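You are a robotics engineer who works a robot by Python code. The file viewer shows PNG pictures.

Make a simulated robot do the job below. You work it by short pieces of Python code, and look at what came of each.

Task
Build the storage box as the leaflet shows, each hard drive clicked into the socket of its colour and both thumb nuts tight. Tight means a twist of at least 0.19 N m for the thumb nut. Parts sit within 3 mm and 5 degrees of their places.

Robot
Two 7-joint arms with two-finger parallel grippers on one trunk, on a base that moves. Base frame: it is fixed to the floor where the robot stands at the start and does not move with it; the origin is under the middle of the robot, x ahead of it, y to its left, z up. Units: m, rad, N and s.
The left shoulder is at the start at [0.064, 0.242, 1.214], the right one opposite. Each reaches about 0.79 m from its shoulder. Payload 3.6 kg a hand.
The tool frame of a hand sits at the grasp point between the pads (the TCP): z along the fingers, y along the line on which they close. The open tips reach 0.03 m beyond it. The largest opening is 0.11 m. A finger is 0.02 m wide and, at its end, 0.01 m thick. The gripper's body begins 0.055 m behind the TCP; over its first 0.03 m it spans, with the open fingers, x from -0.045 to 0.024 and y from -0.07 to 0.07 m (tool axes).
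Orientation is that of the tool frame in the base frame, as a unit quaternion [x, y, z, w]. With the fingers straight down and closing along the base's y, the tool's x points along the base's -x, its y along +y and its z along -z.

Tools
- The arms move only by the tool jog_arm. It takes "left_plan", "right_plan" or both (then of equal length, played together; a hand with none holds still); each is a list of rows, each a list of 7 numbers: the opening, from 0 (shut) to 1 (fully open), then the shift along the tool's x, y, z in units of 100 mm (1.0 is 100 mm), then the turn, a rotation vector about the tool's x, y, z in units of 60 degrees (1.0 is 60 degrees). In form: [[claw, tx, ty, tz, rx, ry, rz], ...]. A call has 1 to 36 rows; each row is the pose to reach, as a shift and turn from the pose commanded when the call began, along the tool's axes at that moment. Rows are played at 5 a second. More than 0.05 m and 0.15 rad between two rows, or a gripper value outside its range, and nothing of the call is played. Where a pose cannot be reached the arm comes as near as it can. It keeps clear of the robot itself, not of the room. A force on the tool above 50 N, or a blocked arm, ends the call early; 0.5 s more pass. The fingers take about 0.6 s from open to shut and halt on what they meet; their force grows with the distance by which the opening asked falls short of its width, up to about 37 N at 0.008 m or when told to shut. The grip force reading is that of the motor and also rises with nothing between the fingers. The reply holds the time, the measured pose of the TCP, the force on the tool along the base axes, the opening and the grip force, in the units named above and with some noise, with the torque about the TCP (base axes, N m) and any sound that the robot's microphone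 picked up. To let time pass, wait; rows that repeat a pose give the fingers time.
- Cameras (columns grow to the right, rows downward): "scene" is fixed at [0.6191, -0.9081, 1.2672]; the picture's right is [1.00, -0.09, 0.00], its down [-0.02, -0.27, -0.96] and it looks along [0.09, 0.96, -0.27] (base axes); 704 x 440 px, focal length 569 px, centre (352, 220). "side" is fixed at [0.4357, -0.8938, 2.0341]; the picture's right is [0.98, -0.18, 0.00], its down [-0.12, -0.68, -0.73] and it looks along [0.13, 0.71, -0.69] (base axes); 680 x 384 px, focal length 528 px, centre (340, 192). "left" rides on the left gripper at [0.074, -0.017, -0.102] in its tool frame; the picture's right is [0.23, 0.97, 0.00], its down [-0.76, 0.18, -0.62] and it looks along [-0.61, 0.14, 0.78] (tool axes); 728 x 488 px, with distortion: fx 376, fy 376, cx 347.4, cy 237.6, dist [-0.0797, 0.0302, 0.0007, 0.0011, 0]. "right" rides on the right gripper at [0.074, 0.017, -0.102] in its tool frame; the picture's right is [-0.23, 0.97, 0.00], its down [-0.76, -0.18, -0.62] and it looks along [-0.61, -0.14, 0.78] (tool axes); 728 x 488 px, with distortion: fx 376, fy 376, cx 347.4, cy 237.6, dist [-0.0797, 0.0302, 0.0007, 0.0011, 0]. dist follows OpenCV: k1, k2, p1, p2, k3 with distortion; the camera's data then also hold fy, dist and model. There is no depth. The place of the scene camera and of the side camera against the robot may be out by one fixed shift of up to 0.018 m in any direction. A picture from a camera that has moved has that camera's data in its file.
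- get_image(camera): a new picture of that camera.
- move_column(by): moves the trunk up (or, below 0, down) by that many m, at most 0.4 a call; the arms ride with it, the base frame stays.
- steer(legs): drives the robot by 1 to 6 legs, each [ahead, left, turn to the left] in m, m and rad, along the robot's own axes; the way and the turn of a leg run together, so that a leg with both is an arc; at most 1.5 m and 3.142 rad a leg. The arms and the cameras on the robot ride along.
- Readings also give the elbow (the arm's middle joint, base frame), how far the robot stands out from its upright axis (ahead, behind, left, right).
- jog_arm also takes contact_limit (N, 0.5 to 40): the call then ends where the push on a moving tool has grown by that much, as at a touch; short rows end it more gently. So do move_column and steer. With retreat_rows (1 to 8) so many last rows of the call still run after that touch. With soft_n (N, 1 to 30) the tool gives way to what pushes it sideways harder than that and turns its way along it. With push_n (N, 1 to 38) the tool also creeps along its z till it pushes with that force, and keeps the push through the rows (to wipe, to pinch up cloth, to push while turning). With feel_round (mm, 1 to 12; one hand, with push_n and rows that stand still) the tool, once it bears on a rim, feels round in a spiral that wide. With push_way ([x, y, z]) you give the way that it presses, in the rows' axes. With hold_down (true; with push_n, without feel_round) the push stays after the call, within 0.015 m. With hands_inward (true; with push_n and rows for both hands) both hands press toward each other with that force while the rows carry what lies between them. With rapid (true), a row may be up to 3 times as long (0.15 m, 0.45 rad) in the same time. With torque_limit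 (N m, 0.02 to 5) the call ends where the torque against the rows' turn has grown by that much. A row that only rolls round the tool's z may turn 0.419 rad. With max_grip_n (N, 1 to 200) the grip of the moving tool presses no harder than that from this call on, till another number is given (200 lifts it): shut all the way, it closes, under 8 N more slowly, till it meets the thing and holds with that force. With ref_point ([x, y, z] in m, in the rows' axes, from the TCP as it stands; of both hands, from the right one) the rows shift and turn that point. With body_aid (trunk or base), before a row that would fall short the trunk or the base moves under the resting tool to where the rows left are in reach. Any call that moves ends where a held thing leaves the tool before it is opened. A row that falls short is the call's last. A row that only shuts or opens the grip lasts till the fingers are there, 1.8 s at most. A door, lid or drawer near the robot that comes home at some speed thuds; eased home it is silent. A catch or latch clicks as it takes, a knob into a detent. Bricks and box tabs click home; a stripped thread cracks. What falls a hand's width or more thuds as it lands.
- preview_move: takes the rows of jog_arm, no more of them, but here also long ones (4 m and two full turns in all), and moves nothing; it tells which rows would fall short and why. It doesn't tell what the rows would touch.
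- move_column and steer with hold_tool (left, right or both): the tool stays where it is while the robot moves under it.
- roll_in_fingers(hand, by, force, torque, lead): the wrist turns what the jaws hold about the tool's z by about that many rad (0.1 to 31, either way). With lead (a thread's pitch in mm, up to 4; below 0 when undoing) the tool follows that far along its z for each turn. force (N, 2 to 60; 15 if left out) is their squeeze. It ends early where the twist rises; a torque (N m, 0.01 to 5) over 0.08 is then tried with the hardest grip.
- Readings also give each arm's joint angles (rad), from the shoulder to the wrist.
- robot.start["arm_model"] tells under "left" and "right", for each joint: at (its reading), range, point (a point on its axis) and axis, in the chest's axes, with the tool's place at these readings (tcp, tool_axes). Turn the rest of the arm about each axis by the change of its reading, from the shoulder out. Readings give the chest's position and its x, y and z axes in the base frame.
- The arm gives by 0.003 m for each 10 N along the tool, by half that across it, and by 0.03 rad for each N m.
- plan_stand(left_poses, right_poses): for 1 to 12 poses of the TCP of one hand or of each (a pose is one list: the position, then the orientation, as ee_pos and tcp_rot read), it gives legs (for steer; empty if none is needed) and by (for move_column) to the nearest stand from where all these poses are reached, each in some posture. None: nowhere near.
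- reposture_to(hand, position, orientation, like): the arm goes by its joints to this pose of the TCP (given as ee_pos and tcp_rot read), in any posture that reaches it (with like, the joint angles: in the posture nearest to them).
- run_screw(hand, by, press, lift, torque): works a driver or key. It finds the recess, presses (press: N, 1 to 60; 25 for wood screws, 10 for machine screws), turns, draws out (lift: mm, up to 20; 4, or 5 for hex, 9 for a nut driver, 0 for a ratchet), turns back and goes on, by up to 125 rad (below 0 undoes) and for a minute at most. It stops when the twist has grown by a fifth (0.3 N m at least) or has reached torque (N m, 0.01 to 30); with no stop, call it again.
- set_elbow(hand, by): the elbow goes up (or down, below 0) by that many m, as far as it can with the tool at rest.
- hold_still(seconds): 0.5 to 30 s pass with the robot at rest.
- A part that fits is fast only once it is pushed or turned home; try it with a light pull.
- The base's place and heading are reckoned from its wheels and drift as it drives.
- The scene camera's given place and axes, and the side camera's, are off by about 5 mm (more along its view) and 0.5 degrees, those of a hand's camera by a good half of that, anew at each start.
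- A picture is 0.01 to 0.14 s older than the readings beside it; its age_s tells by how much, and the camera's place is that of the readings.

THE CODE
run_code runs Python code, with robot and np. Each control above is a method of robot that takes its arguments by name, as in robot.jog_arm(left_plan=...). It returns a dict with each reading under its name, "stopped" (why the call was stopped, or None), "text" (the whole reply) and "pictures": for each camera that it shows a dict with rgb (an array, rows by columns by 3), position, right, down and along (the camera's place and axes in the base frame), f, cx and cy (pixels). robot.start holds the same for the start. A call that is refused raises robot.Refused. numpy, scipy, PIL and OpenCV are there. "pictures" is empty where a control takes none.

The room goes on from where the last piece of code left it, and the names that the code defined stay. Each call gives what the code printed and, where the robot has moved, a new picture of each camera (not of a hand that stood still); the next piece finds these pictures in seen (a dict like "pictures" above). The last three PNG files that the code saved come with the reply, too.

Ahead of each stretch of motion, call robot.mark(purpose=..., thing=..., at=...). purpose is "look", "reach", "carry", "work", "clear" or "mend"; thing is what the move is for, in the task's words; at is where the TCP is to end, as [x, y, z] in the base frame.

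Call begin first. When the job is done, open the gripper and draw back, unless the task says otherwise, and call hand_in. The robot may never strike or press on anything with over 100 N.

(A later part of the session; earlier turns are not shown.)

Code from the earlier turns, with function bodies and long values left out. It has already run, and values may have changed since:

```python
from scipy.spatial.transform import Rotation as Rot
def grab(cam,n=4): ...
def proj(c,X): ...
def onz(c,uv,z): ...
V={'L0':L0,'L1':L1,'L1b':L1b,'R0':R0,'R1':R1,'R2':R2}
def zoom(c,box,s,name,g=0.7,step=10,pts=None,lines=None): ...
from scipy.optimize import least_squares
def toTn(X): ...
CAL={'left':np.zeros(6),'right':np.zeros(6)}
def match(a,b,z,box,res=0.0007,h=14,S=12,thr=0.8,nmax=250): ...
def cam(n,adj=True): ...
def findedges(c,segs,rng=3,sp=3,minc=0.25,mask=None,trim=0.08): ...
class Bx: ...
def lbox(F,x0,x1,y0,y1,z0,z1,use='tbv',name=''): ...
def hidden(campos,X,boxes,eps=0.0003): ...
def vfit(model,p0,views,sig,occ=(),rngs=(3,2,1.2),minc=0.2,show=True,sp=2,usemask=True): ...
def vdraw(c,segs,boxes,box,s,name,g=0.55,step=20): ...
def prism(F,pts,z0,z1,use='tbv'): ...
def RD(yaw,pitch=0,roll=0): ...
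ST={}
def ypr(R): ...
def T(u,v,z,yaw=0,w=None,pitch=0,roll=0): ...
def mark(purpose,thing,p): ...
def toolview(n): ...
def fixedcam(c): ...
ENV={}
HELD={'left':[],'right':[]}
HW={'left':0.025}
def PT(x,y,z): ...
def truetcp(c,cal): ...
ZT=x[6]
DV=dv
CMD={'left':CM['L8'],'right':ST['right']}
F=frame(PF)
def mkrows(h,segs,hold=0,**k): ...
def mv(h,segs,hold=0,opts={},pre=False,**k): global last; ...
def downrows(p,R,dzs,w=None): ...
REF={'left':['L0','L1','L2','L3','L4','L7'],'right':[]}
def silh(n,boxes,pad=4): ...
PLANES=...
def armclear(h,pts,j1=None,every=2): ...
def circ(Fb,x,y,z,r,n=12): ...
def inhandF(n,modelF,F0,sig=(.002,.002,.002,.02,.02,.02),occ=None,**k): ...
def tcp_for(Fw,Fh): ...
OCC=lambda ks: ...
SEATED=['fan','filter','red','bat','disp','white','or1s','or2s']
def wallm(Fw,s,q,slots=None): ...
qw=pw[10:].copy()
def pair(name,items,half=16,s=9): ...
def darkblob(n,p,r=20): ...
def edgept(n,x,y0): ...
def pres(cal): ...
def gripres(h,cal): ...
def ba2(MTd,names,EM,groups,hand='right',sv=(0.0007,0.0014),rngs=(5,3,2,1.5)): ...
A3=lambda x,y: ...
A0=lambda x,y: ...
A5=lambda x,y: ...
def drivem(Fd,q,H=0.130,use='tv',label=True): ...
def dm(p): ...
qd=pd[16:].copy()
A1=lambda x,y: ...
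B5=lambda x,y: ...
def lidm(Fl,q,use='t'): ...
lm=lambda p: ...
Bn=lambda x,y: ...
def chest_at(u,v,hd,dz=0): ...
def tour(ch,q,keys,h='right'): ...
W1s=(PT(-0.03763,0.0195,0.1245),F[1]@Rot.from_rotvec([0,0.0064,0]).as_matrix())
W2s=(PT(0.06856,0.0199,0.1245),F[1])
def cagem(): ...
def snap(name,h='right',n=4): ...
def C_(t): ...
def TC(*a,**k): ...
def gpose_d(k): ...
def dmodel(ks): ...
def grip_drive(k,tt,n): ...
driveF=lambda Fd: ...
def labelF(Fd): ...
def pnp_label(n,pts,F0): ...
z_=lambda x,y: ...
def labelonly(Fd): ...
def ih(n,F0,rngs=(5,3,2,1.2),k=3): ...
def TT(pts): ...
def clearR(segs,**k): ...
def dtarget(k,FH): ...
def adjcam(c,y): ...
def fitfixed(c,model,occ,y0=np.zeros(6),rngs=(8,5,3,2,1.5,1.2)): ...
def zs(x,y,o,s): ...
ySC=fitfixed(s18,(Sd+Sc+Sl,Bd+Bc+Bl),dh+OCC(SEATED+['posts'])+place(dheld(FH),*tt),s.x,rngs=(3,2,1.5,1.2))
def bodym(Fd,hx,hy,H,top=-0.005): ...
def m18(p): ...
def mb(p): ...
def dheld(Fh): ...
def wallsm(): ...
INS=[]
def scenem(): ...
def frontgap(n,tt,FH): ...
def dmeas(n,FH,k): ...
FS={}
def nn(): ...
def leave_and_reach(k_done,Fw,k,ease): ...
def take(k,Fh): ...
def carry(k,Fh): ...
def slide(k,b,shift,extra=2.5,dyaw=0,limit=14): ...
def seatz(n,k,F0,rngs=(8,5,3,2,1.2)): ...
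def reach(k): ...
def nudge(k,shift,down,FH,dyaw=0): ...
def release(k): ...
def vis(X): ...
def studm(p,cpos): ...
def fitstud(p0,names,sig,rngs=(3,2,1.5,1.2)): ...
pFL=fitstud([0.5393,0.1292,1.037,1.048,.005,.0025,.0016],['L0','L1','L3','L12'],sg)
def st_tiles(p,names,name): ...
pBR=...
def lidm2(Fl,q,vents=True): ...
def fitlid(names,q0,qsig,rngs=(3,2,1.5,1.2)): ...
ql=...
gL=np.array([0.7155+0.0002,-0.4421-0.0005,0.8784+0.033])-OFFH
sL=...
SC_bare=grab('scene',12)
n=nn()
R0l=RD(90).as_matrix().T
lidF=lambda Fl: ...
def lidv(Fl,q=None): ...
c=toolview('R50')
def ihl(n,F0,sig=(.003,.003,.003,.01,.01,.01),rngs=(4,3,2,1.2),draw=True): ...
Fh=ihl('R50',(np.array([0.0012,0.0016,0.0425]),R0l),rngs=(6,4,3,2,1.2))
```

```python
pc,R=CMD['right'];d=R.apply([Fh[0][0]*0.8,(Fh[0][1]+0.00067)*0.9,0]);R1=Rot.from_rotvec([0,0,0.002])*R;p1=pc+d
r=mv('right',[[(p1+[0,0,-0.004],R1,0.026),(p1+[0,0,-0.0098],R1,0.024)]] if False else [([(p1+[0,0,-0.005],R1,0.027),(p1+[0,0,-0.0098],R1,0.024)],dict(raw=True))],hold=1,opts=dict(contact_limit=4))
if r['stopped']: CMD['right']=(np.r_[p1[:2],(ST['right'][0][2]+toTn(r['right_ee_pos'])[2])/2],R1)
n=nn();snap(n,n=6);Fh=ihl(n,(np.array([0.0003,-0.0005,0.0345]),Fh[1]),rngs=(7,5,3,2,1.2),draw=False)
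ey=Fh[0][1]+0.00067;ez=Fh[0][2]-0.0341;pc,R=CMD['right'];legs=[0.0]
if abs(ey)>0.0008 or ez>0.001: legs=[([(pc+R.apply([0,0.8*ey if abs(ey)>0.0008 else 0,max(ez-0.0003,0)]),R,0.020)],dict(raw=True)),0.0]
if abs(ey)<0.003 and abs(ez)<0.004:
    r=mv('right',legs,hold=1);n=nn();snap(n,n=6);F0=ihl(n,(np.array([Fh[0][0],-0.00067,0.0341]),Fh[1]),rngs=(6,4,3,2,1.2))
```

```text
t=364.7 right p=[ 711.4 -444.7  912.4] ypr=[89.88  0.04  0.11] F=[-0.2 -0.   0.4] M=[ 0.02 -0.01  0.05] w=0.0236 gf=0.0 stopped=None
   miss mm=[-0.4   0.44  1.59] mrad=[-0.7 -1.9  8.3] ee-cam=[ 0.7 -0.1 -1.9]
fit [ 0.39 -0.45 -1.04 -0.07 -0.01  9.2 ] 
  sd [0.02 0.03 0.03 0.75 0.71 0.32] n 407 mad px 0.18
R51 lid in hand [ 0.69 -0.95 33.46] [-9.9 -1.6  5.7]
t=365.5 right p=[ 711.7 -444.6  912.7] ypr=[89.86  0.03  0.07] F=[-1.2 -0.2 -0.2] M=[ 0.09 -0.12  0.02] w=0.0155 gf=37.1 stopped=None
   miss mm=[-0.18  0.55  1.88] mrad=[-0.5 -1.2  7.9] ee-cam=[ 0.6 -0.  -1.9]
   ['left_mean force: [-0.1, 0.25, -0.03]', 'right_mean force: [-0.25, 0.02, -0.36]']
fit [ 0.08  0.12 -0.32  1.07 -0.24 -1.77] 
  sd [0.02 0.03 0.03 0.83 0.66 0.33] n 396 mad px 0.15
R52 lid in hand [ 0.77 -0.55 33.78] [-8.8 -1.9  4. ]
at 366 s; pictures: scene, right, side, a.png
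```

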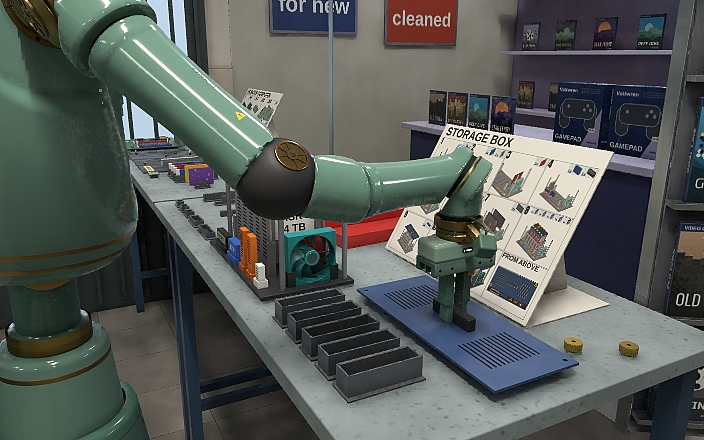

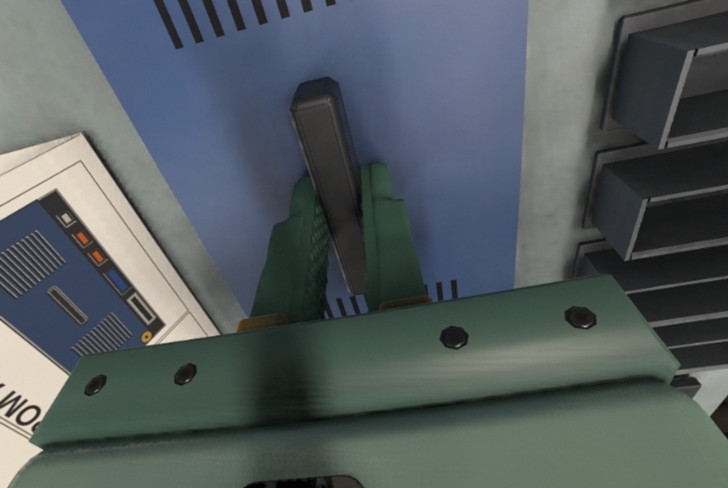

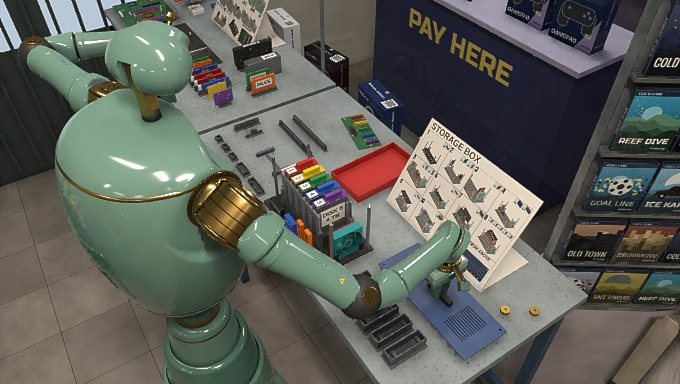

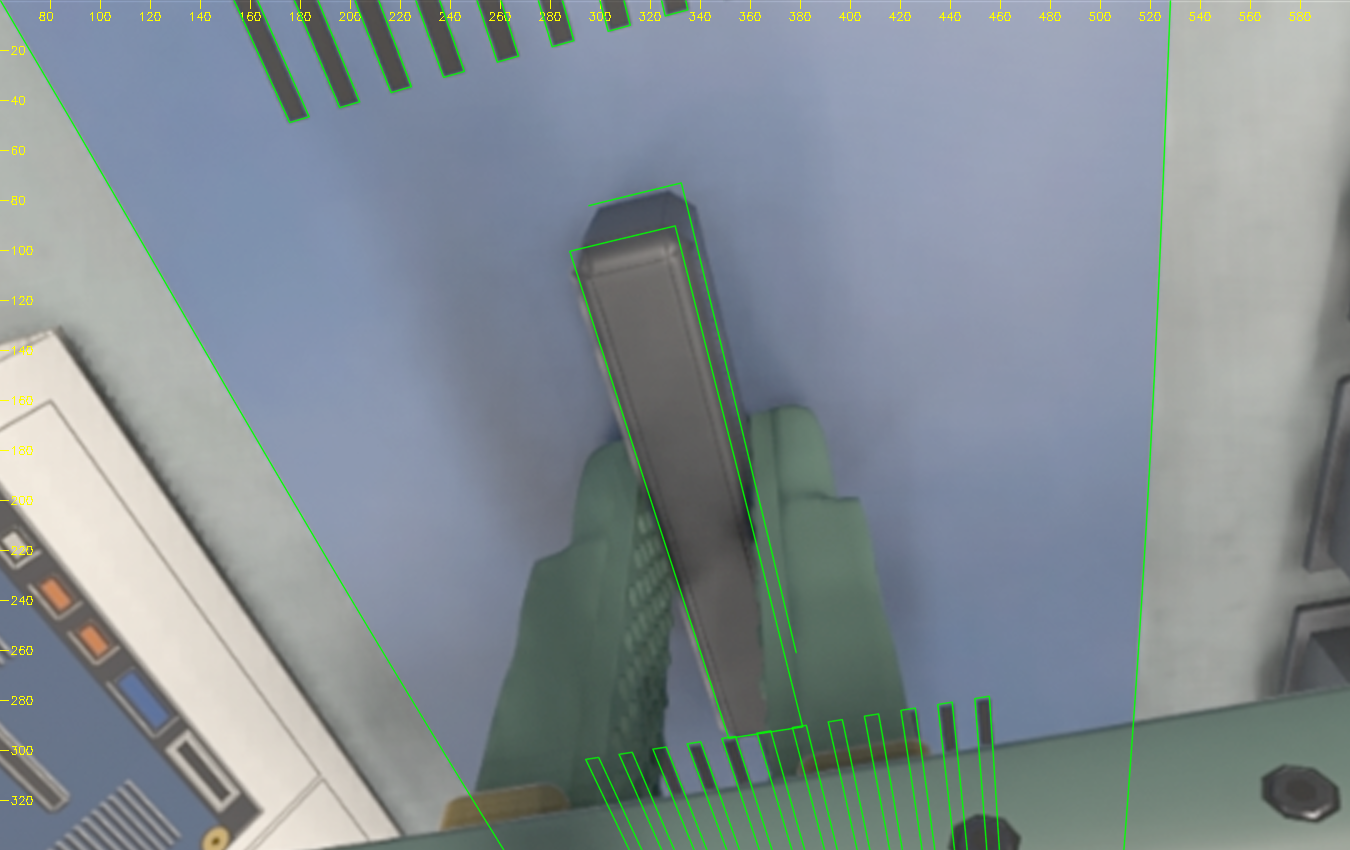

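```python
LT=(PT(0.0148,0.0001,0.1688),F[1])   # lid top centre when seated
mark('carry','lid',LT[0]+[0,0,0.0338]-np.array([-0.0006,0.004,-0.001]))
r=mv('right',[downrows(*CMD['right'],[-2,-5,-9,-14,-19,-24,-29])],hold=2,opts=dict(contact_limit=16))
n=nn();snap(n,n=6);F1=ihl(n,F0,rngs=(6,4,3,2,1.2))
```

```text
t=367.5 right p=[ 713.8 -445.   941.6] ypr=[89.87 -0.01  0.04] F=[-0.4 -0.5 -3.2] M=[-0.03 -0.01  0.01] w=0.0155 gf=37.3 stopped=None
   miss mm=[1.93 0.13 1.82] mrad=[ 0.1 -0.6  8.2] ee-cam=[-0.8 -1.6 -1.2]
   ['left_mean force: [0.32, -0.03, -0.61]', 'right_mean force: [0.12, 0.06, -3.56]']
fit [  0.    -0.19  -1.95  20.43 -19.8    6.63] 
  sd [0.04 0.07 0.06 1.84 1.27 0.56] n 333 mad px 0.37
R53 lid in hand [ 0.77 -0.74 31.83] [ 11.6 -21.8  10.5]
at 368 s; pictures: scene, right, side, a.png
```

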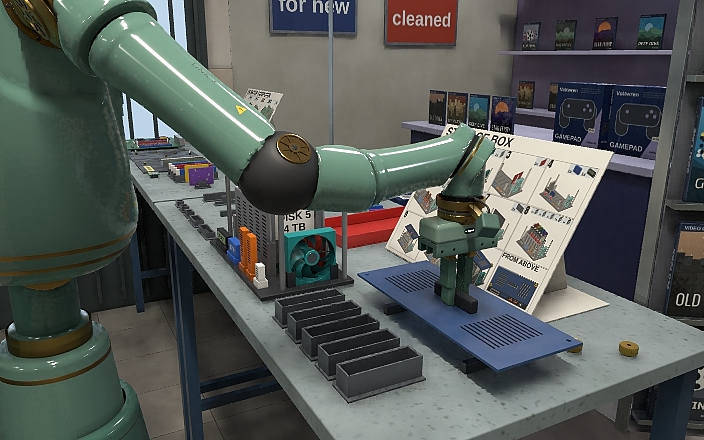

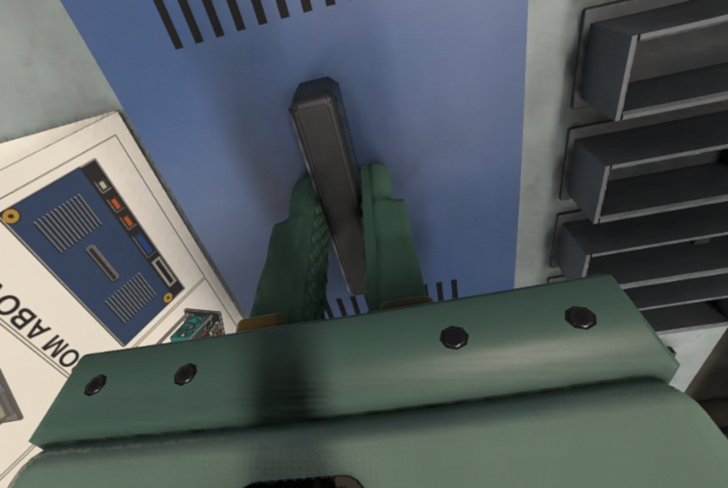

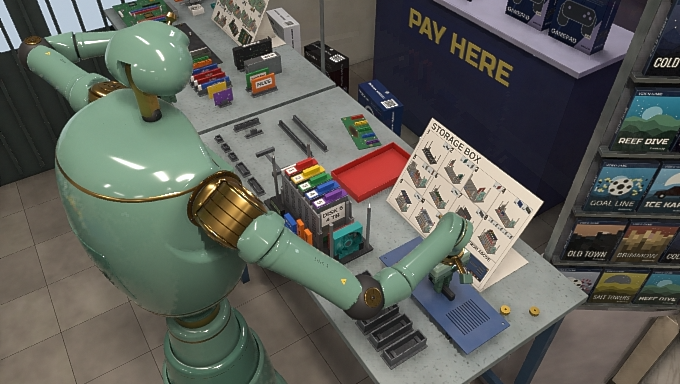

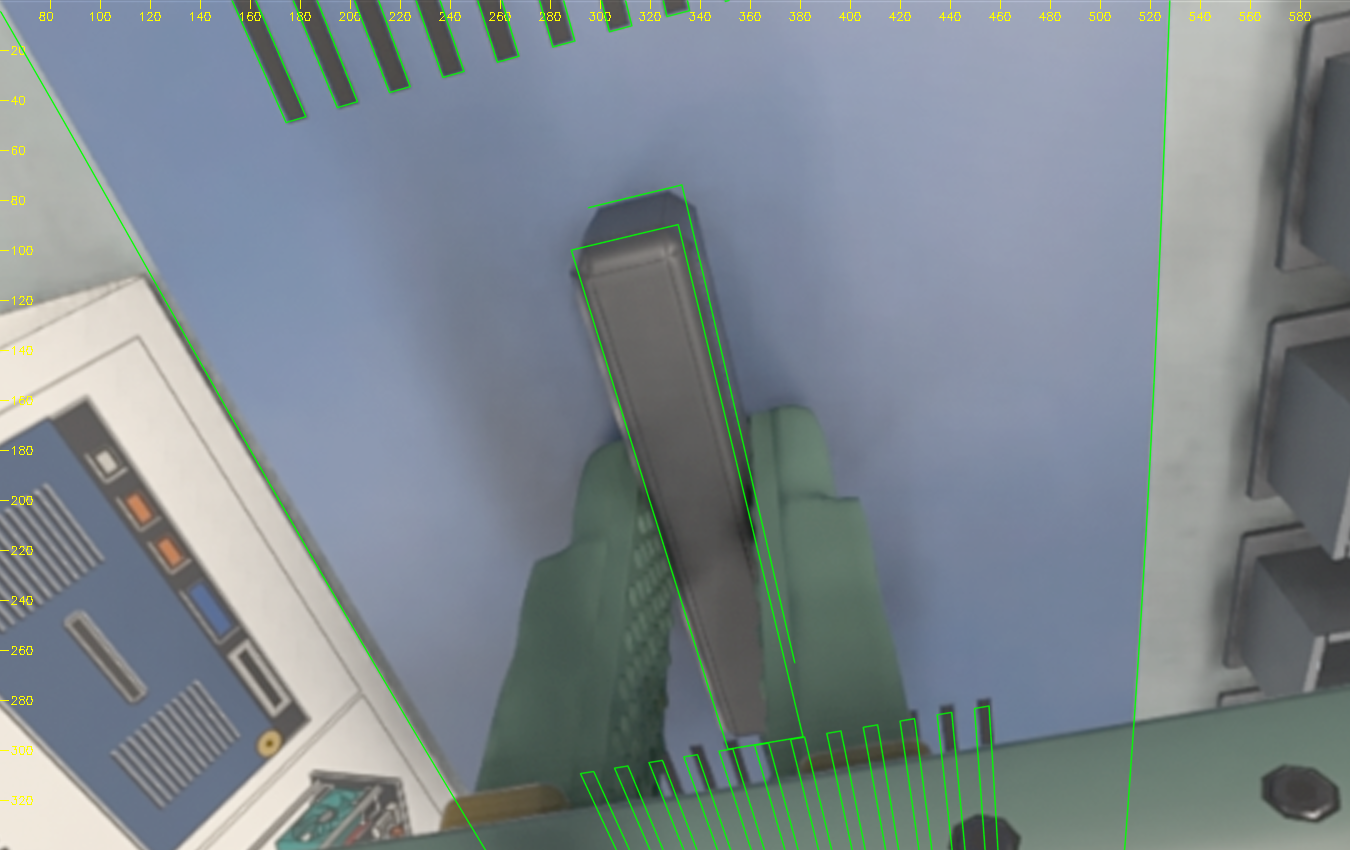

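```python
F1=ihl('R53',F0,rngs=(2,1.5,1.2),draw=False)
def Rz(a): return Rot.from_rotvec([0,0,a]).as_matrix()
LT=(np.array([0.5977,-0.0322,1.0388]),Rz(np.radians(-0.51)))
FH=(F1[0],Rot.from_rotvec([0,0,Rot.from_matrix(F1[1]@R0l.T).as_rotvec()[2]]).as_matrix()@R0l)
pt,Rt=tcp_for(LT,FH);print(pt,ypr(Rt))
ENV.pop('lid',None);HELD['right']=lidm2(FH,ql)[1][:1];HW['right']=0.0155
OFFL=np.array([-0.0006,0.0040,-0.0006]);hov=pt-OFFL+[0,0,0.012+0.005];Rc=Rot.from_rotvec([0,0,-0.0065])*Rt
pc,R=CMD['right']
sC=[[(pc+[-0.004,0,0.07],R,None),T(0.69,-0.43,1.085,89.3),T(0.655,-0.34,1.118,89.3),T(0.608,-0.15,1.122,89.3),(hov+[0.001,-0.012,0.022],Rc,None),(hov,Rc,None)]]
clearR(sC,top=6);rows,pts=mkrows('right',sC,vmax=0.028,ease=3);armclear('right',TT(pts));mv('right',sC,pre=True,vmax=0.028,ease=3)
print([(np.round(b.c,3),np.round(b.h,3)) for b in ENV['posts']],[(np.round(b.c,3),np.round(b.h,3)) for b in ENV['leaflet']])
```

```text
fit [ 0.   -0.02 -0.11  0.62 -0.98 -0.77] 
  sd [0.02 0.03 0.03 0.87 0.68 0.33] n 377 mad px 0.20
R53 lid in hand [ 0.77 -0.57 33.67] [-8.2 -2.9  3.2]
[ 0.5971 -0.0314  1.0725] [89.6731  0.      0.    ]
clearance: [(('held', 'posts'), np.float64(3.0), 23), (('held', 'in_blue'), np.float64(19.7), 23), (('held', 'in_purple'), np.float64(20.1), 23), (('held', 'in_green'), np.float64(20.8), 23), (('held', 'in_yellow'), np.float64(20.8), 23), (('held', 'in_red'), np.float64(20.8), 23)]
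arm clearance 137 ('posts', 23) end q [ 1.15  0.23 -1.15  1.65  2.03 -2.4   0.78] elbow [ 0.535 -0.305  1.204]
24 every row is in reach
[(array([ 0.537, -0.193,  0.954]), array([0.005, 0.005, 0.084])), (array([0.539, 0.129, 0.954]), array([0.005, 0.005, 0.084])), (array([ 0.657, -0.194,  0.954]), array([0.005, 0.005, 0.084])), (array([0.659, 0.128, 0.954]), array([0.005, 0.005, 0.084])), (array([0.539, 0.129, 1.04 ]), array([0.002, 0.002, 0.009])), (array([ 0.657, -0.194,  1.04 ]), array([0.002, 0.002, 0.009]))] [(array([ 0.9  , -0.275,  1.   ]), array([0.003, 0.215, 0.152]))]
at 368 s; pictures: scene, side
```

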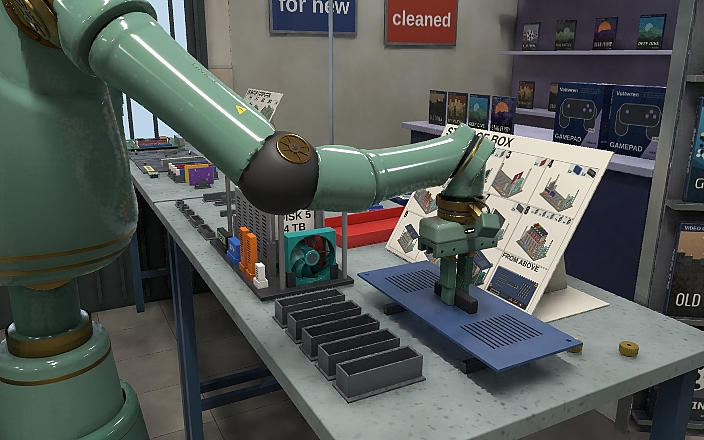

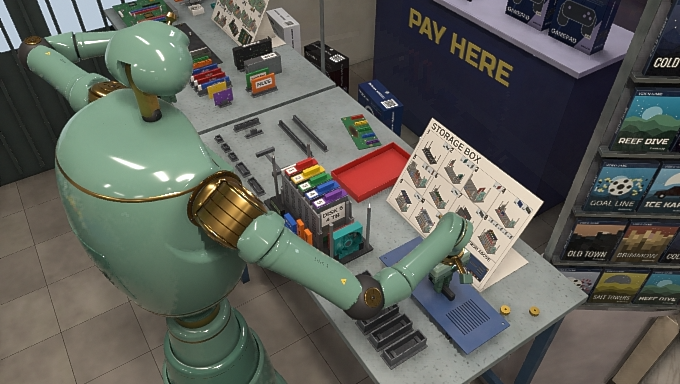

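```python
r=mv('right',sC,vmax=0.028,ease=3,hold=2)
n=nn();snap(n,n=8);F1=ihl(n,F1,rngs=(2,1.5,1.2),draw=False)
SC1=grab('scene',16);SD1=grab('side',16)
zoom(SC1,(200,130,400,260),7,'a.png',g=0.6);zoom(SD1,(250,130,400,250),8,'b.png',g=0.6)
```

```text
t=372.8 right p=[ 597.1  -33.8 1092. ] ypr=[89.84 -0.02  0.12] F=[-0.1  0.8 -3.7] M=[-0.01  0.04  0.01] w=0.0155 gf=37.1 stopped=None
   miss mm=[-0.59  1.62  1.88] mrad=[ 0.3 -2.   9.5] ee-cam=[-0.3 -0.3 -1.9]
   ['left_mean force: [0.07, 0.41, -0.06]', 'right_mean force: [0.13, 0.7, -3.84]']
fit [-0.06  0.05  0.02 -2.57  1.89 -2.18] 
  sd [0.02 0.03 0.03 0.84 0.7  0.35] n 395 mad px 0.18
R54 lid in hand [ 0.71 -0.52 33.7 ] [-10.8  -1.    1. ]
at 373 s; pictures: scene, right, side, a.png, b.png
```

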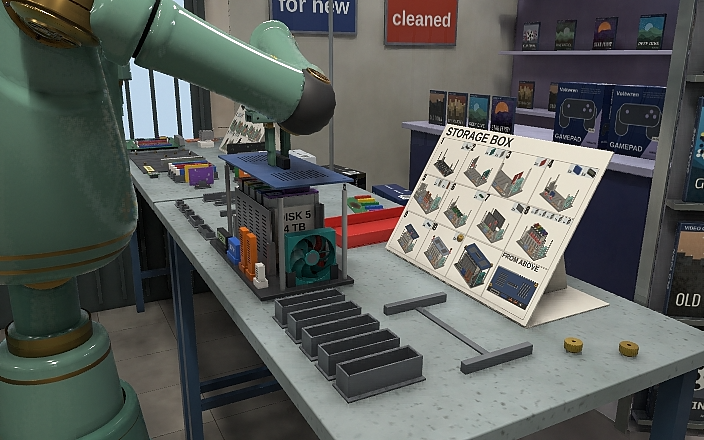

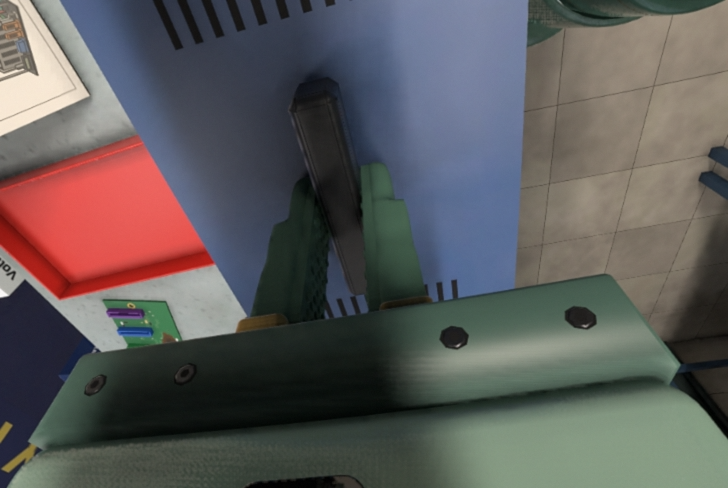

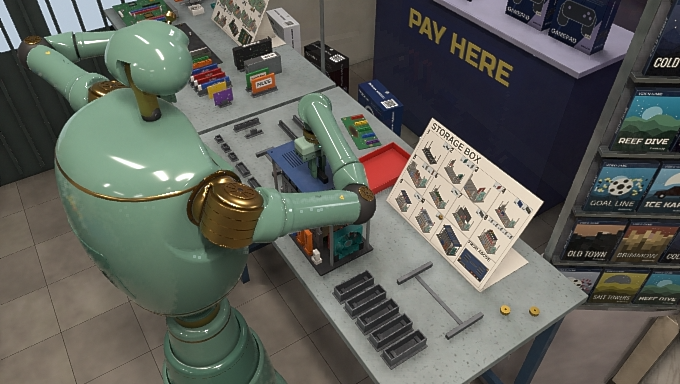

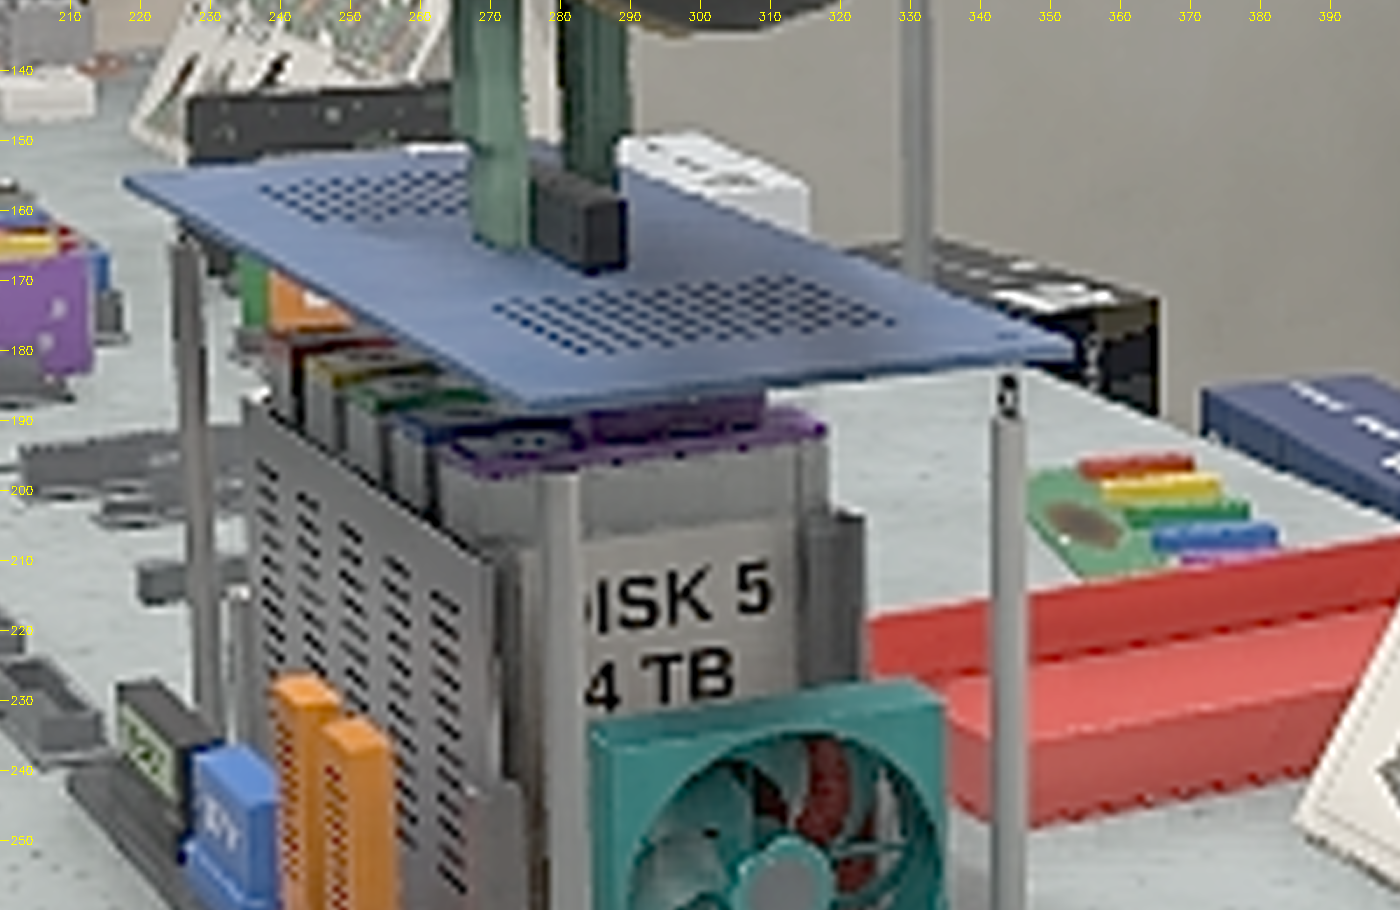

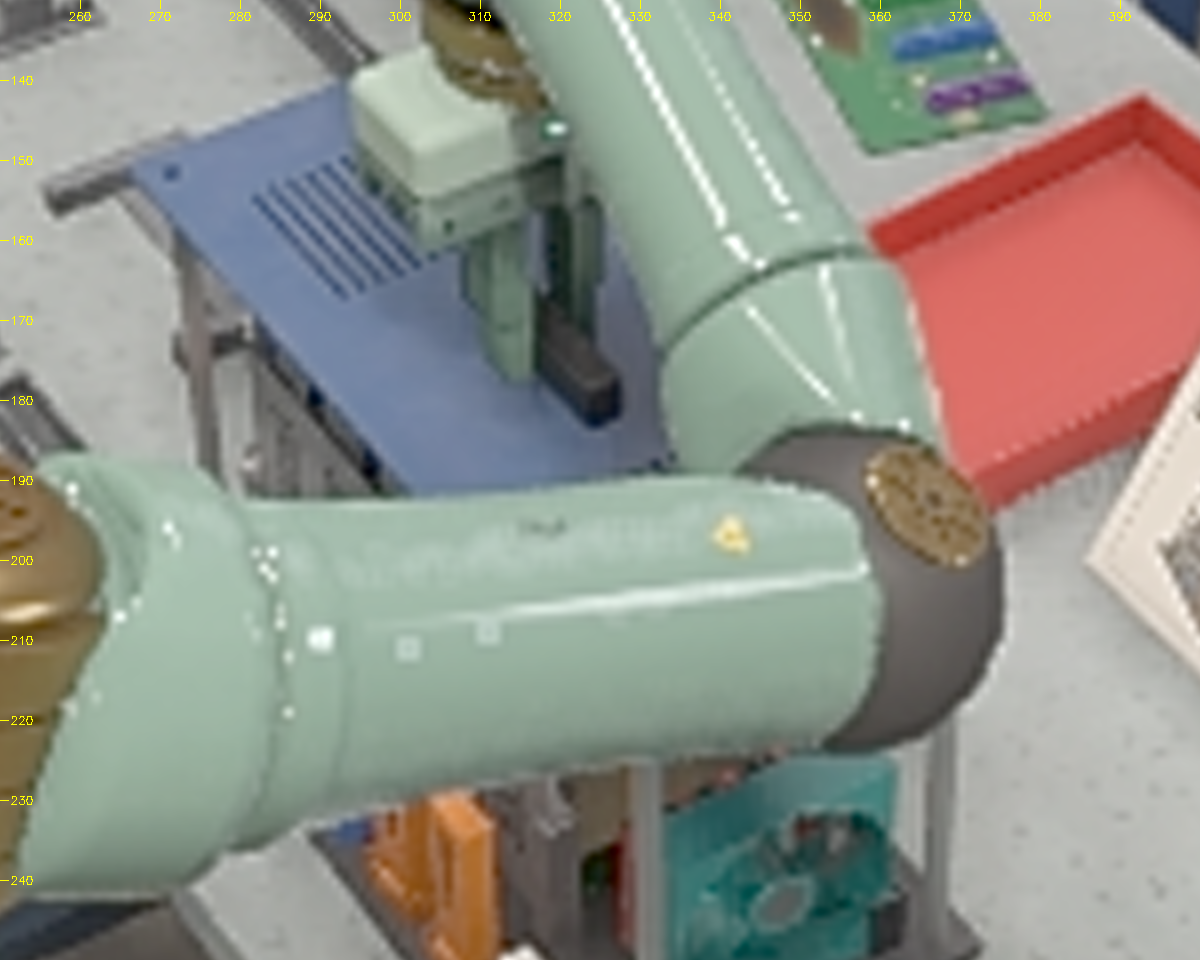

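```python
POST={'FL':pFL[:2],'BR':pBR[:2],'FR':PT(-0.0452,-0.1612,0)[:2],'BL':PT(0.0749,0.1614,0)[:2]}
def postm(cpos,z0=0.885,z1=1.0358,keys=None):
    S=[]
    for k,(x,y) in POST.items():
        if keys and k not in keys: continue
        d=np.array([x,y])-cpos[:2];d/=np.linalg.norm(d);t=np.array([-d[1],d[0]])
        for s in(-1,1): q=np.array([x,y])+0.005*s*t;S.append((np.r_[q,z0],np.r_[q,z1]))
    return S
print('ySD' in globals(), ySC)
cs=adjcam(fixedcam(SC1),ySC);cb=adjcam(fixedcam(SC_bare),ySC)
S,B=scenem()
Lh=(LT[0]+[0,0,0.017],LT[1]);Sl,Bl=lidm2(Lh,ql,vents=False)
vdraw(cs,list(S)+postm(cs['position'])+Sl+circ((np.r_[pBR[:2],0],np.eye(3)),0,0,1.0358,.005)+circ((np.r_[pFL[:2],0],np.eye(3)),0,0,1.0358,.005),list(B)+Bl,(200,140,380,310),6,'a.png',g=0.6)
```

```text
False [-0.0028  0.0182 -0.007  -0.0087 -0.0026 -0.0048]
at 373 s; pictures: a.png
```

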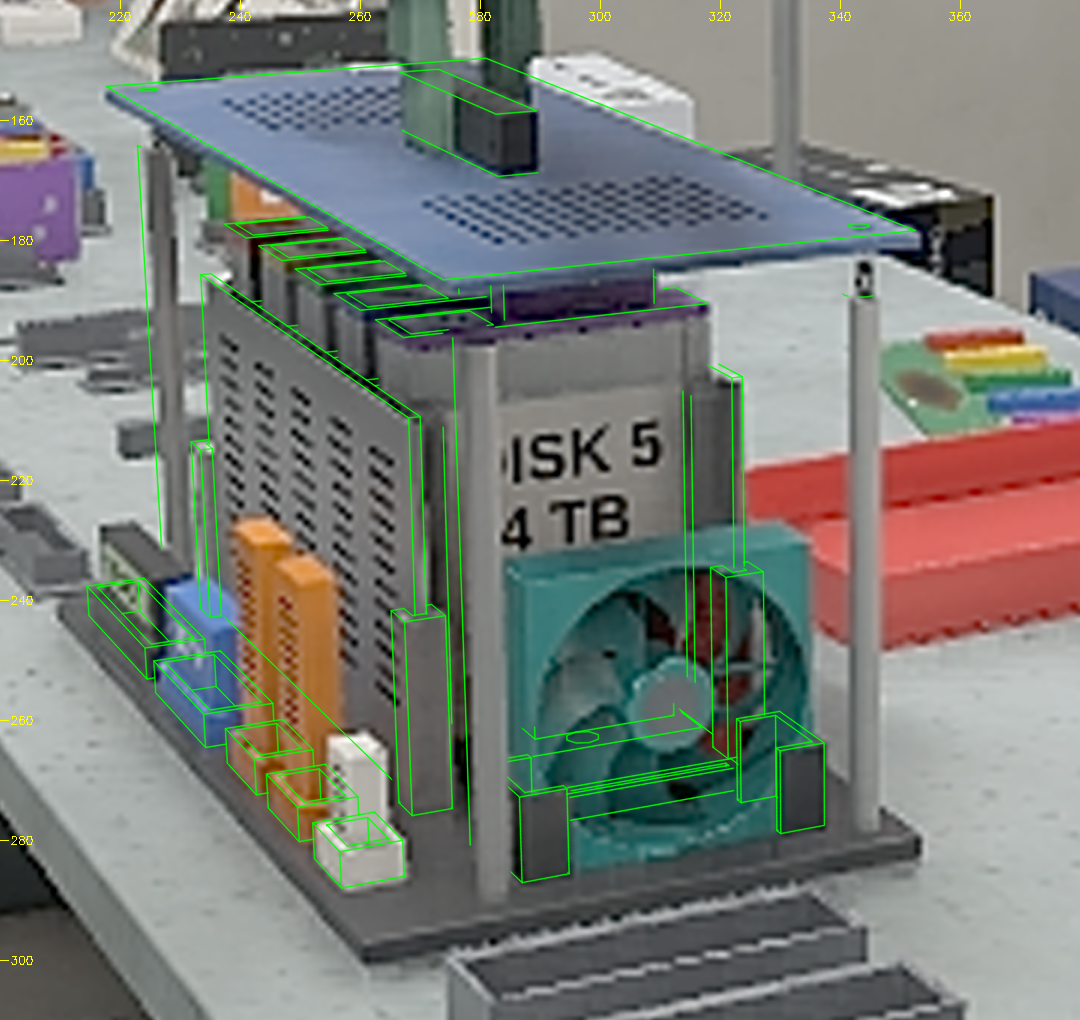

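```python
print(REF,PLANES)
V['R54']['extra']=silh('R54',[lbox(F1,-.072,.072,-.08,.174,-.003,0)],pad=3)
TRAYC=np.array([0.86,0.05,0.87]);BRD=onz(cam('R54'),(135,322),0.862);print(BRD,[(np.round(b.c,3),np.round(b.h,3)) for b in ENV['tray']])
print([t for t in sorted(vis(BRD),key=lambda t:t[2]) if t[3]])
print([t for t in sorted(vis(onz(cam('R54'),(62,296),0.88)),key=lambda t:t[2]) if t[3]])
print([t for t in sorted(vis(onz(cam('R54'),(88,97),0.862)),key=lambda t:t[2]) if t[3]])
zoom(V['R54'],(0,0,280,360),3,'a.png',g=0.7,step=20)
```

```text
{'left': ['L0', 'L1', 'L2', 'L3', 'L4', 'L7'], 'right': ['R0', 'R1', 'R3', 'R5']} [(None, (0.45, 0.98, -0.7, 0.56), 0.0007, 0.8), (0.8715, (0.53, 0.67, -0.14, 0.12), 0.0005, 0.75)]
[0.9673 0.2226 0.862 ] [(array([0.87 , 0.06 , 0.874]), array([0.13 , 0.08 , 0.016]))]
[('L5', [119, 20], np.float64(0.229), True), ('L4', [195, 12], np.float64(0.314), True), ('L54', [511, 291], np.float64(0.352), True), ('L46', [554, 313], np.float64(0.397), True), ('L43', [546, 305], np.float64(0.405), True), ('L42', [544, 305], np.float64(0.406), True), ('L44', [514, 238], np.float64(0.467), True), ('L7', [213, 204], np.float64(0.53), True), ('L6', [161, 143], np.float64(0.581), True), ('L29', [701, 422], np.float64(0.596), True), ('R29', [652, 308], np.float64(0.607), True), ('R21', [662, 321], np.float64(0.609), True), ('R22', [662, 321], np.float64(0.609), True), ('R47', [502, 279], np.float64(0.616), True), ('R41', [529, 273], np.float64(0.626), True), ('L25', [648, 390], np.float64(0.635), True), ('R35', [558, 269], np.float64(0.637), True), ('R34', [555, 268], np.float64(0.639), True), ('R27', [583, 264], np.float64(0.653), True), ('R20', [618, 268], np.float64(0.659), True), ('R19', [610, 263], np.float64(0.67), True), ('R18', [607, 260], np.float64(0.674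), True)]
[('L44', [518, 303], np.float64(0.523), True), ('L7', [135, 198], np.float64(0.544), True), ('L6', [83, 120], np.float64(0.597), True), ('R6', [522, 288], np.float64(0.816), True)]
[('L58', [578, 203], np.float64(0.323), True), ('L59', [546, 167], np.float64(0.366), True), ('L57', [542, 163], np.float64(0.374), True), ('L56', [541, 157], np.float64(0.379), True), ('L53', [666, 241], np.float64(0.403), True), ('R21', [421, 287], np.float64(0.423), True), ('R22', [421, 287], np.float64(0.423), True), ('R29', [414, 271], np.float64(0.425), True), ('L3', [140, 94], np.float64(0.431), True), ('L52', [633, 209], np.float64(0.432), True), ('L24', [669, 366], np.float64(0.435), True), ('L49', [618, 196], np.float64(0.444), True), ('L51', [621, 197], np.float64(0.446), True), ('L12', [138, 259], np.float64(0.452), True), ('L10', [354, 272], np.float64(0.453), True), ('L19', [365, 254], np.float64(0.477), True), ('R20', [409, 232], np.float64(0.493), True), ('R19', [407, 227], np.float64(0.506), True), ('R18', [406, 224], np.float64(0.512), True), ('R9', [711, 278], np.float64(0.552), True), ('R13', [702, 272], np.float64(0.557), True), ('R8', [706, 276], np.float64(0.558), True), ('R11', [689, 257], np.float64(0.568), True), ('R7', [634, 207], np.float64(0.632), True), ('L1', [178, 254], np.float64(0.635), True), ('R6', [460, 187], np.float64(0.641), True), ('R3', [668, 217], np.float64(0.706), True), ('R4', [629, 184], np.float64(0.769), True), ('R5', [628, 183], np.float64(0.769), True)]
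at 373 s; pictures: a.png
```

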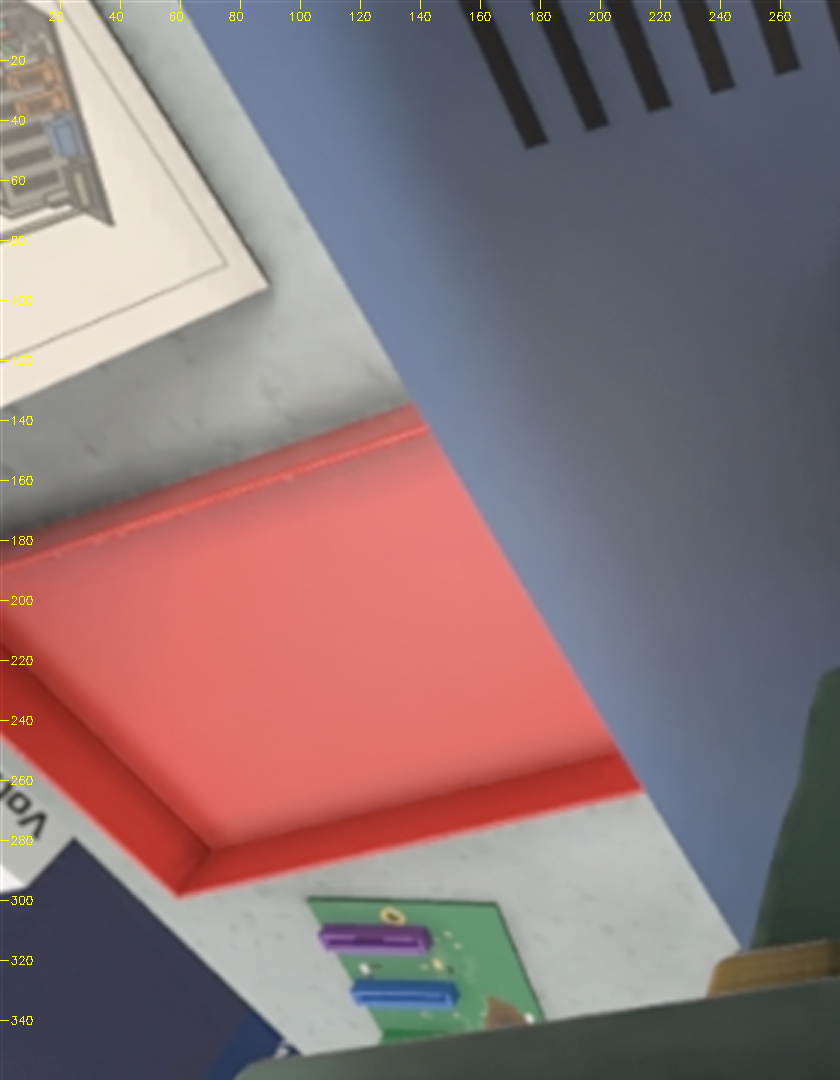

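```python
refs=['R18','R20','R21','R27','R29','R34','R41','R47','L56','L58','L59','L10','L19','L3','L44','L54','L43','L7','L4','L5','L49','L52','L53']
for a in refs:
    ms=match(a,'R54',ZT,(0.74,1.05,-0.2,0.32),res=0.0007,h=12,S=9,thr=0.7,nmax=200)
    if ms:
        ca=cam(a);cb=cam('R54');D=np.array([onz(ca,m[2],ZT)-onz(cb,m[3],ZT) for m in ms])[:,:2]*1e3;X=np.array([onz(ca,m[2],ZT) for m in ms])
        print(a,len(ms),np.median(D,0).round(2),D.std(0).round(2),X[:,:2].mean(0).round(2))
```

```text
R18 17 [-2.31 -1.42] [0.26 0.61] [0.92 0.21]
R20 21 [-1.56 -0.91] [0.33 0.45] [0.92 0.22]
R21 15 [-2.67 -1.74] [0.61 0.35] [0.9  0.22]
R27 21 [-3.25 -1.79] [0.28 0.79] [0.92 0.21]
R29 17 [-6.17  0.61] [0.7  0.47] [0.9  0.19]
R34 18 [-3.36 -1.14] [0.33 0.93] [0.91 0.22]
R41 19 [-3.61 -1.73] [0.39 1.14] [0.93 0.21]
R47 20 [-4.49 -0.69] [0.34 0.93] [0.92 0.21]
L56 4 [-1.29 -1.61] [0.31 0.69] [ 0.88 -0.04]
L58 2 [-1.59 -0.07] [0.12 1.56] [ 0.9  -0.04]
L59 7 [-1.46 -0.99] [2.74 3.28] [ 0.87 -0.04]
L10 8 [-2.07 -0.92] [0.75 0.66] [0.84 0.04]
L19 12 [-2.23 -1.77] [0.77 1.21] [0.86 0.18]
L3 15 [-1.83 -1.62] [1.59 1.41] [ 0.87 -0.05]
L44 12 [-2.02 -1.05] [0.39 0.76] [0.96 0.21]
L54 1 [-2.42 -0.87] [0. 0.] [1.02 0.23]
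L43 2 [-1.9  -1.43] [0.24 0.58] [0.96 0.22]
L7 26 [-2.06 -2.23] [0.75 1.44] [0.94 0.2 ]
L4 2 [-5.1  -4.45] [0.48 0.5 ] [0.94 0.23]
L49 4 [-1.88 -0.84] [0.23 0.34] [ 0.86 -0.04]
L52 4 [-1.79 -1.35] [0.3  0.57] [ 0.87 -0.04]
at 373 s; pictures: none, as the robot has not moved
```

```python
def lidvents(Fl):
    S,B=lidv(Fl);return [s for s in S if abs((Fl[1].T@(s[0]-Fl[0]))[0])<0.06],B
for n in ['R51','R52','R53','R54']:
    f=inhandF(n,lidvents,(F1[0],Rot.from_rotvec([-0.009,-0.002,0.003]).as_matrix()@R0l),sig=(.002,.002,.002,1e-5,.003,.01),rngs=(2,1.5,1.2),show=False);print(n,np.round(f[0]*1e3,2),np.round(Rot.from_matrix(f[1]@R0l.T).as_rotvec()*1e3,1))
def tablepts(n,refs,box=(0.74,1.05,-0.2,0.32)):
    out=[]
    for a in refs:
        ms=match(a,n,ZT,box,res=0.0007,h=12,S=9,thr=0.7,nmax=200)
        if len(ms)<2: continue
        ca=cam(a);cb=cam(n,False);X=np.array([onz(ca,m[2],ZT) for m in ms]);P=np.array([m[3] for m in ms]);D=X-np.array([onz(cb,p,ZT) for p in P]);ok=np.linalg.norm(D-np.median(D,0),axis=1)<0.002
        if ok.sum()>=2: out.append((a,X[ok],P[ok]))
    return out
TP=tablepts('R54',['R18','R20','R21','L56','L59','L10','L19','L3','L44','L43','L7','L49','L52'])
print([(t[0],len(t[1])) for t in TP])
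print(truetcp(cam('R54',False),CAL['right'])[0],ypr(truetcp(cam('R54',False),CAL['right'])[1]))
for n in ['R18','R19','R20','R21','R22','R27','R28','R29','R34','R35','R36','R41','R42','R47','R48']:
    if n in DV:
        t1=truetcp(cam(n),CAL['right']);t0=truetcp(cam(n,False),CAL['right']);print(n,np.round(t1[0]*1e3,1),np.round((t1[0]-t0[0])*1e3,2),np.round((t1[1]*t0[1].inv()).as_rotvec()*1e3,1))
```

```text
R51 [ 0.75 -0.72 32.74] [-9.  -2.9  5.6]
R52 [ 0.85 -0.26 32.84] [-9.  -4.5  3.5]
R53 [ 0.85 -0.27 32.85] [-9.  -4.5  2. ]
R54 [ 0.78 -0.28 32.83] [-9.  -4.5  0.7]
[('R18', 17), ('R20', 21), ('R21', 15), ('L56', 4), ('L59', 4), ('L10', 7), ('L19', 11), ('L3', 13), ('L44', 12), ('L43', 2), ('L7', 17), ('L49', 4), ('L52', 4)]
[ 0.5998 -0.0321  1.0907] [89.8447 -0.0182  0.1169]
R18 [ 595.5  -91.2 1167.8] [-1.33 -0.68  0.14] [-2.2  0.1 -0.5]
R19 [ 596.4  -91.6 1161. ] [-1.32 -0.43 -0.94] [-2.3  0.9 -1.1]
R20 [ 598.   -91.9 1145.6] [-2.47 -0.03 -0.32] [-2.1 -0.3  0.8]
R21 [ 597.3  -92.1 1049.1] [-1.25  0.2   0.28] [-1.4  1.3 -0.3]
R22 [ 597.3  -92.1 1049.1] [-1.29  0.12  0.35] [-1.2  1.1 -0.2]
R27 [ 599.9  -52.3 1163.9] [-0.71  0.35  1.1 ] [-1.7  2.7  2. ]
R28 [ 599.6  -52.1 1049.4] [-1.65 -0.33 -0.01] [-2.4  2.2  2.4]
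R29 [ 608.1  -89.  1063.9] [-1.68  2.44 -1.88] [-3.6  1.5  3.7]
R34 [ 598.    -9.3 1164.4] [-2.03  2.86 -0.41] [-6.7  0.4 -1.4]
R35 [ 599.6  -11.5 1162.2] [-1.35  2.67 -0.34] [-6.   1.3 -0.2]
R36 [ 598.4  -13.  1051.2] [-2.2   1.83  1.37] [-2.4  3.4  7.6]
R41 [ 599.6   30.  1164.5] [-1.27  3.2  -0.42] [-8.9 -2.1 -1.3]
R42 [ 600.    28.  1047.6] [-2.5   3.01 -1.21] [-6.6  4.6  3. ]
R47 [ 599.    68.5 1163.4] [-2.09  3.64 -1.14] [-7.1 -1.4  0.5]
R48 [ 599.5   68.1 1048.2] [-2.65  2.47 -0.14] [-3.9  4.2  1.1]
at 373 s; pictures: none, as the robot has not moved
```

```python
def fixmodel(cpos):
    S=postm(cpos,0.90,1.0)+postm(cpos,1.0,1.034)+postm(cpos,0.873,0.90)
    S+=prism(F,[(-.09,-.175),(-.09,.175),(.09,.175),(.09,-.175)],-0.0118,0,'tbv')
    s1,b1=wallm(W1s,1,qw);s2,b2=wallm(W2s,-1,qw);S+=s1+s2
    B=list(b1)+list(b2)+ENV['plate']+[b for k in INS for b in ENV['in_'+k]]+OCC(SEATED)+ENV['fan']
    for k in INS: S+=drivem(FS[k],qd,H=0.02,use='t')[0][:4]
    for (x,y) in POST.values(): B.append(Bx(np.array([x,y,0.953]),[.0034,.0034,.0828],np.eye(3),'',''))
    return S,B
def regfixed(c0,y0,occ=(),rngs=(2.5,2,1.5,1.2),sig=(.004,.004,.004,.004,.004,.004),minc=0.2):
    y=np.array(y0,float);sig=np.array(sig);cF=fixedcam(c0)
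    for rng in rngs:
        c=adjcam(cF,y);S,B=fixmodel(c['position']);S=np.array(S);E=findedges(c,S,rng,sp=2,minc=minc)
        i=np.array([e[0] for e in E]);t=np.array([e[1] for e in E]);X=S[i,0]+t[:,None]*(S[i,1]-S[i,0]);P=np.array([e[2] for e in E]);N=np.array([e[3] for e in E])
        ok=~hidden(c['position'],X,list(B)+list(occ));X,P,N,i=X[ok],P[ok],N[ok],i[ok];w=np.where(i<24,1.0,0.5)
        y=least_squares(lambda y:np.r_[w*((proj(adjcam(cF,y),X)-P)*N).sum(1)/0.3,(y-y0)/sig],y,loss='cauchy',x_scale=sig).x
    c=adjcam(cF,y);r=((proj(c,X)-P)*N).sum(1);print('cam',np.round(y*1e3,1),len(r),round(1.48*np.median(abs(r)),2),'post resid',[(j,round(float(np.median(r[i==j])),2)) for j in range(24) if (i==j).sum()>2]);return c,y
cs,yS1=regfixed(SC1,ySC,occ=Bl)
S,B=fixmodel(cs['position'])
def lidout(Fl):
    hx,hy,th=ql[:3];o,R=Fl;P=lambda x,y,z:o+R@np.array([x,y,z]);S=[]
    ys=np.linspace(-hy,hy,5)
    for a,b in zip(ys[:-1],ys[1:]): S+=[(P(-hx,a,-th),P(-hx,b,-th)),(P(hx,a,0),P(hx,b,0))]
    S+=[(P(-hx,-hy,-th),P(0,-hy,-th)),(P(0,-hy,-th),P(hx,-hy,-th)),(P(-hx,hy,0),P(0,hy,0)),(P(0,hy,0),P(hx,hy,0))]
    return S,[lbox(Fl,-.008,.008,-.045,.045,0,.02),lbox(Fl,-.022,.022,-.013,.013,0.001,.1)]
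frL=lambda p:(LT[0]+p[:3],Rot.from_rotvec(p[3:6]).as_matrix()@LT[1])
p=vfit(lambda p:lidout(frL(p)),[0,0,0.017,-.002,0,0.003],{'s':cs},[.002,.0005,.002,.002,.002,.004],rngs=(2,1.5,1.2),usemask=False)
vdraw(cs,list(S)+lidout(frL(p))[0],list(B)+lidm2(frL(p),ql)[1],(200,140,380,310),6,'a.png',g=0.6)
```

```text
cam [ -3.   21.6  11.5 -25.9  -2.2  -4.2] 522 0.51 post resid [(0, 0.15), (1, -0.37), (2, 0.15), (3, -0.24), (4, -0.07), (5, 0.06), (8, -0.25), (9, -0.52), (10, 0.23), (11, -0.33), (12, -0.04), (16, 0.54), (17, 0.05), (18, 0.24), (19, -0.77), (20, -0.27), (21, -0.07)]
fit [-1.92  0.02 16.06 -7.25  5.9  22.11] 
  sd [0.48 0.5  0.22 1.12 2.02 3.6 ] n 118 mad px 0.28
at 373 s; pictures: a.png
```

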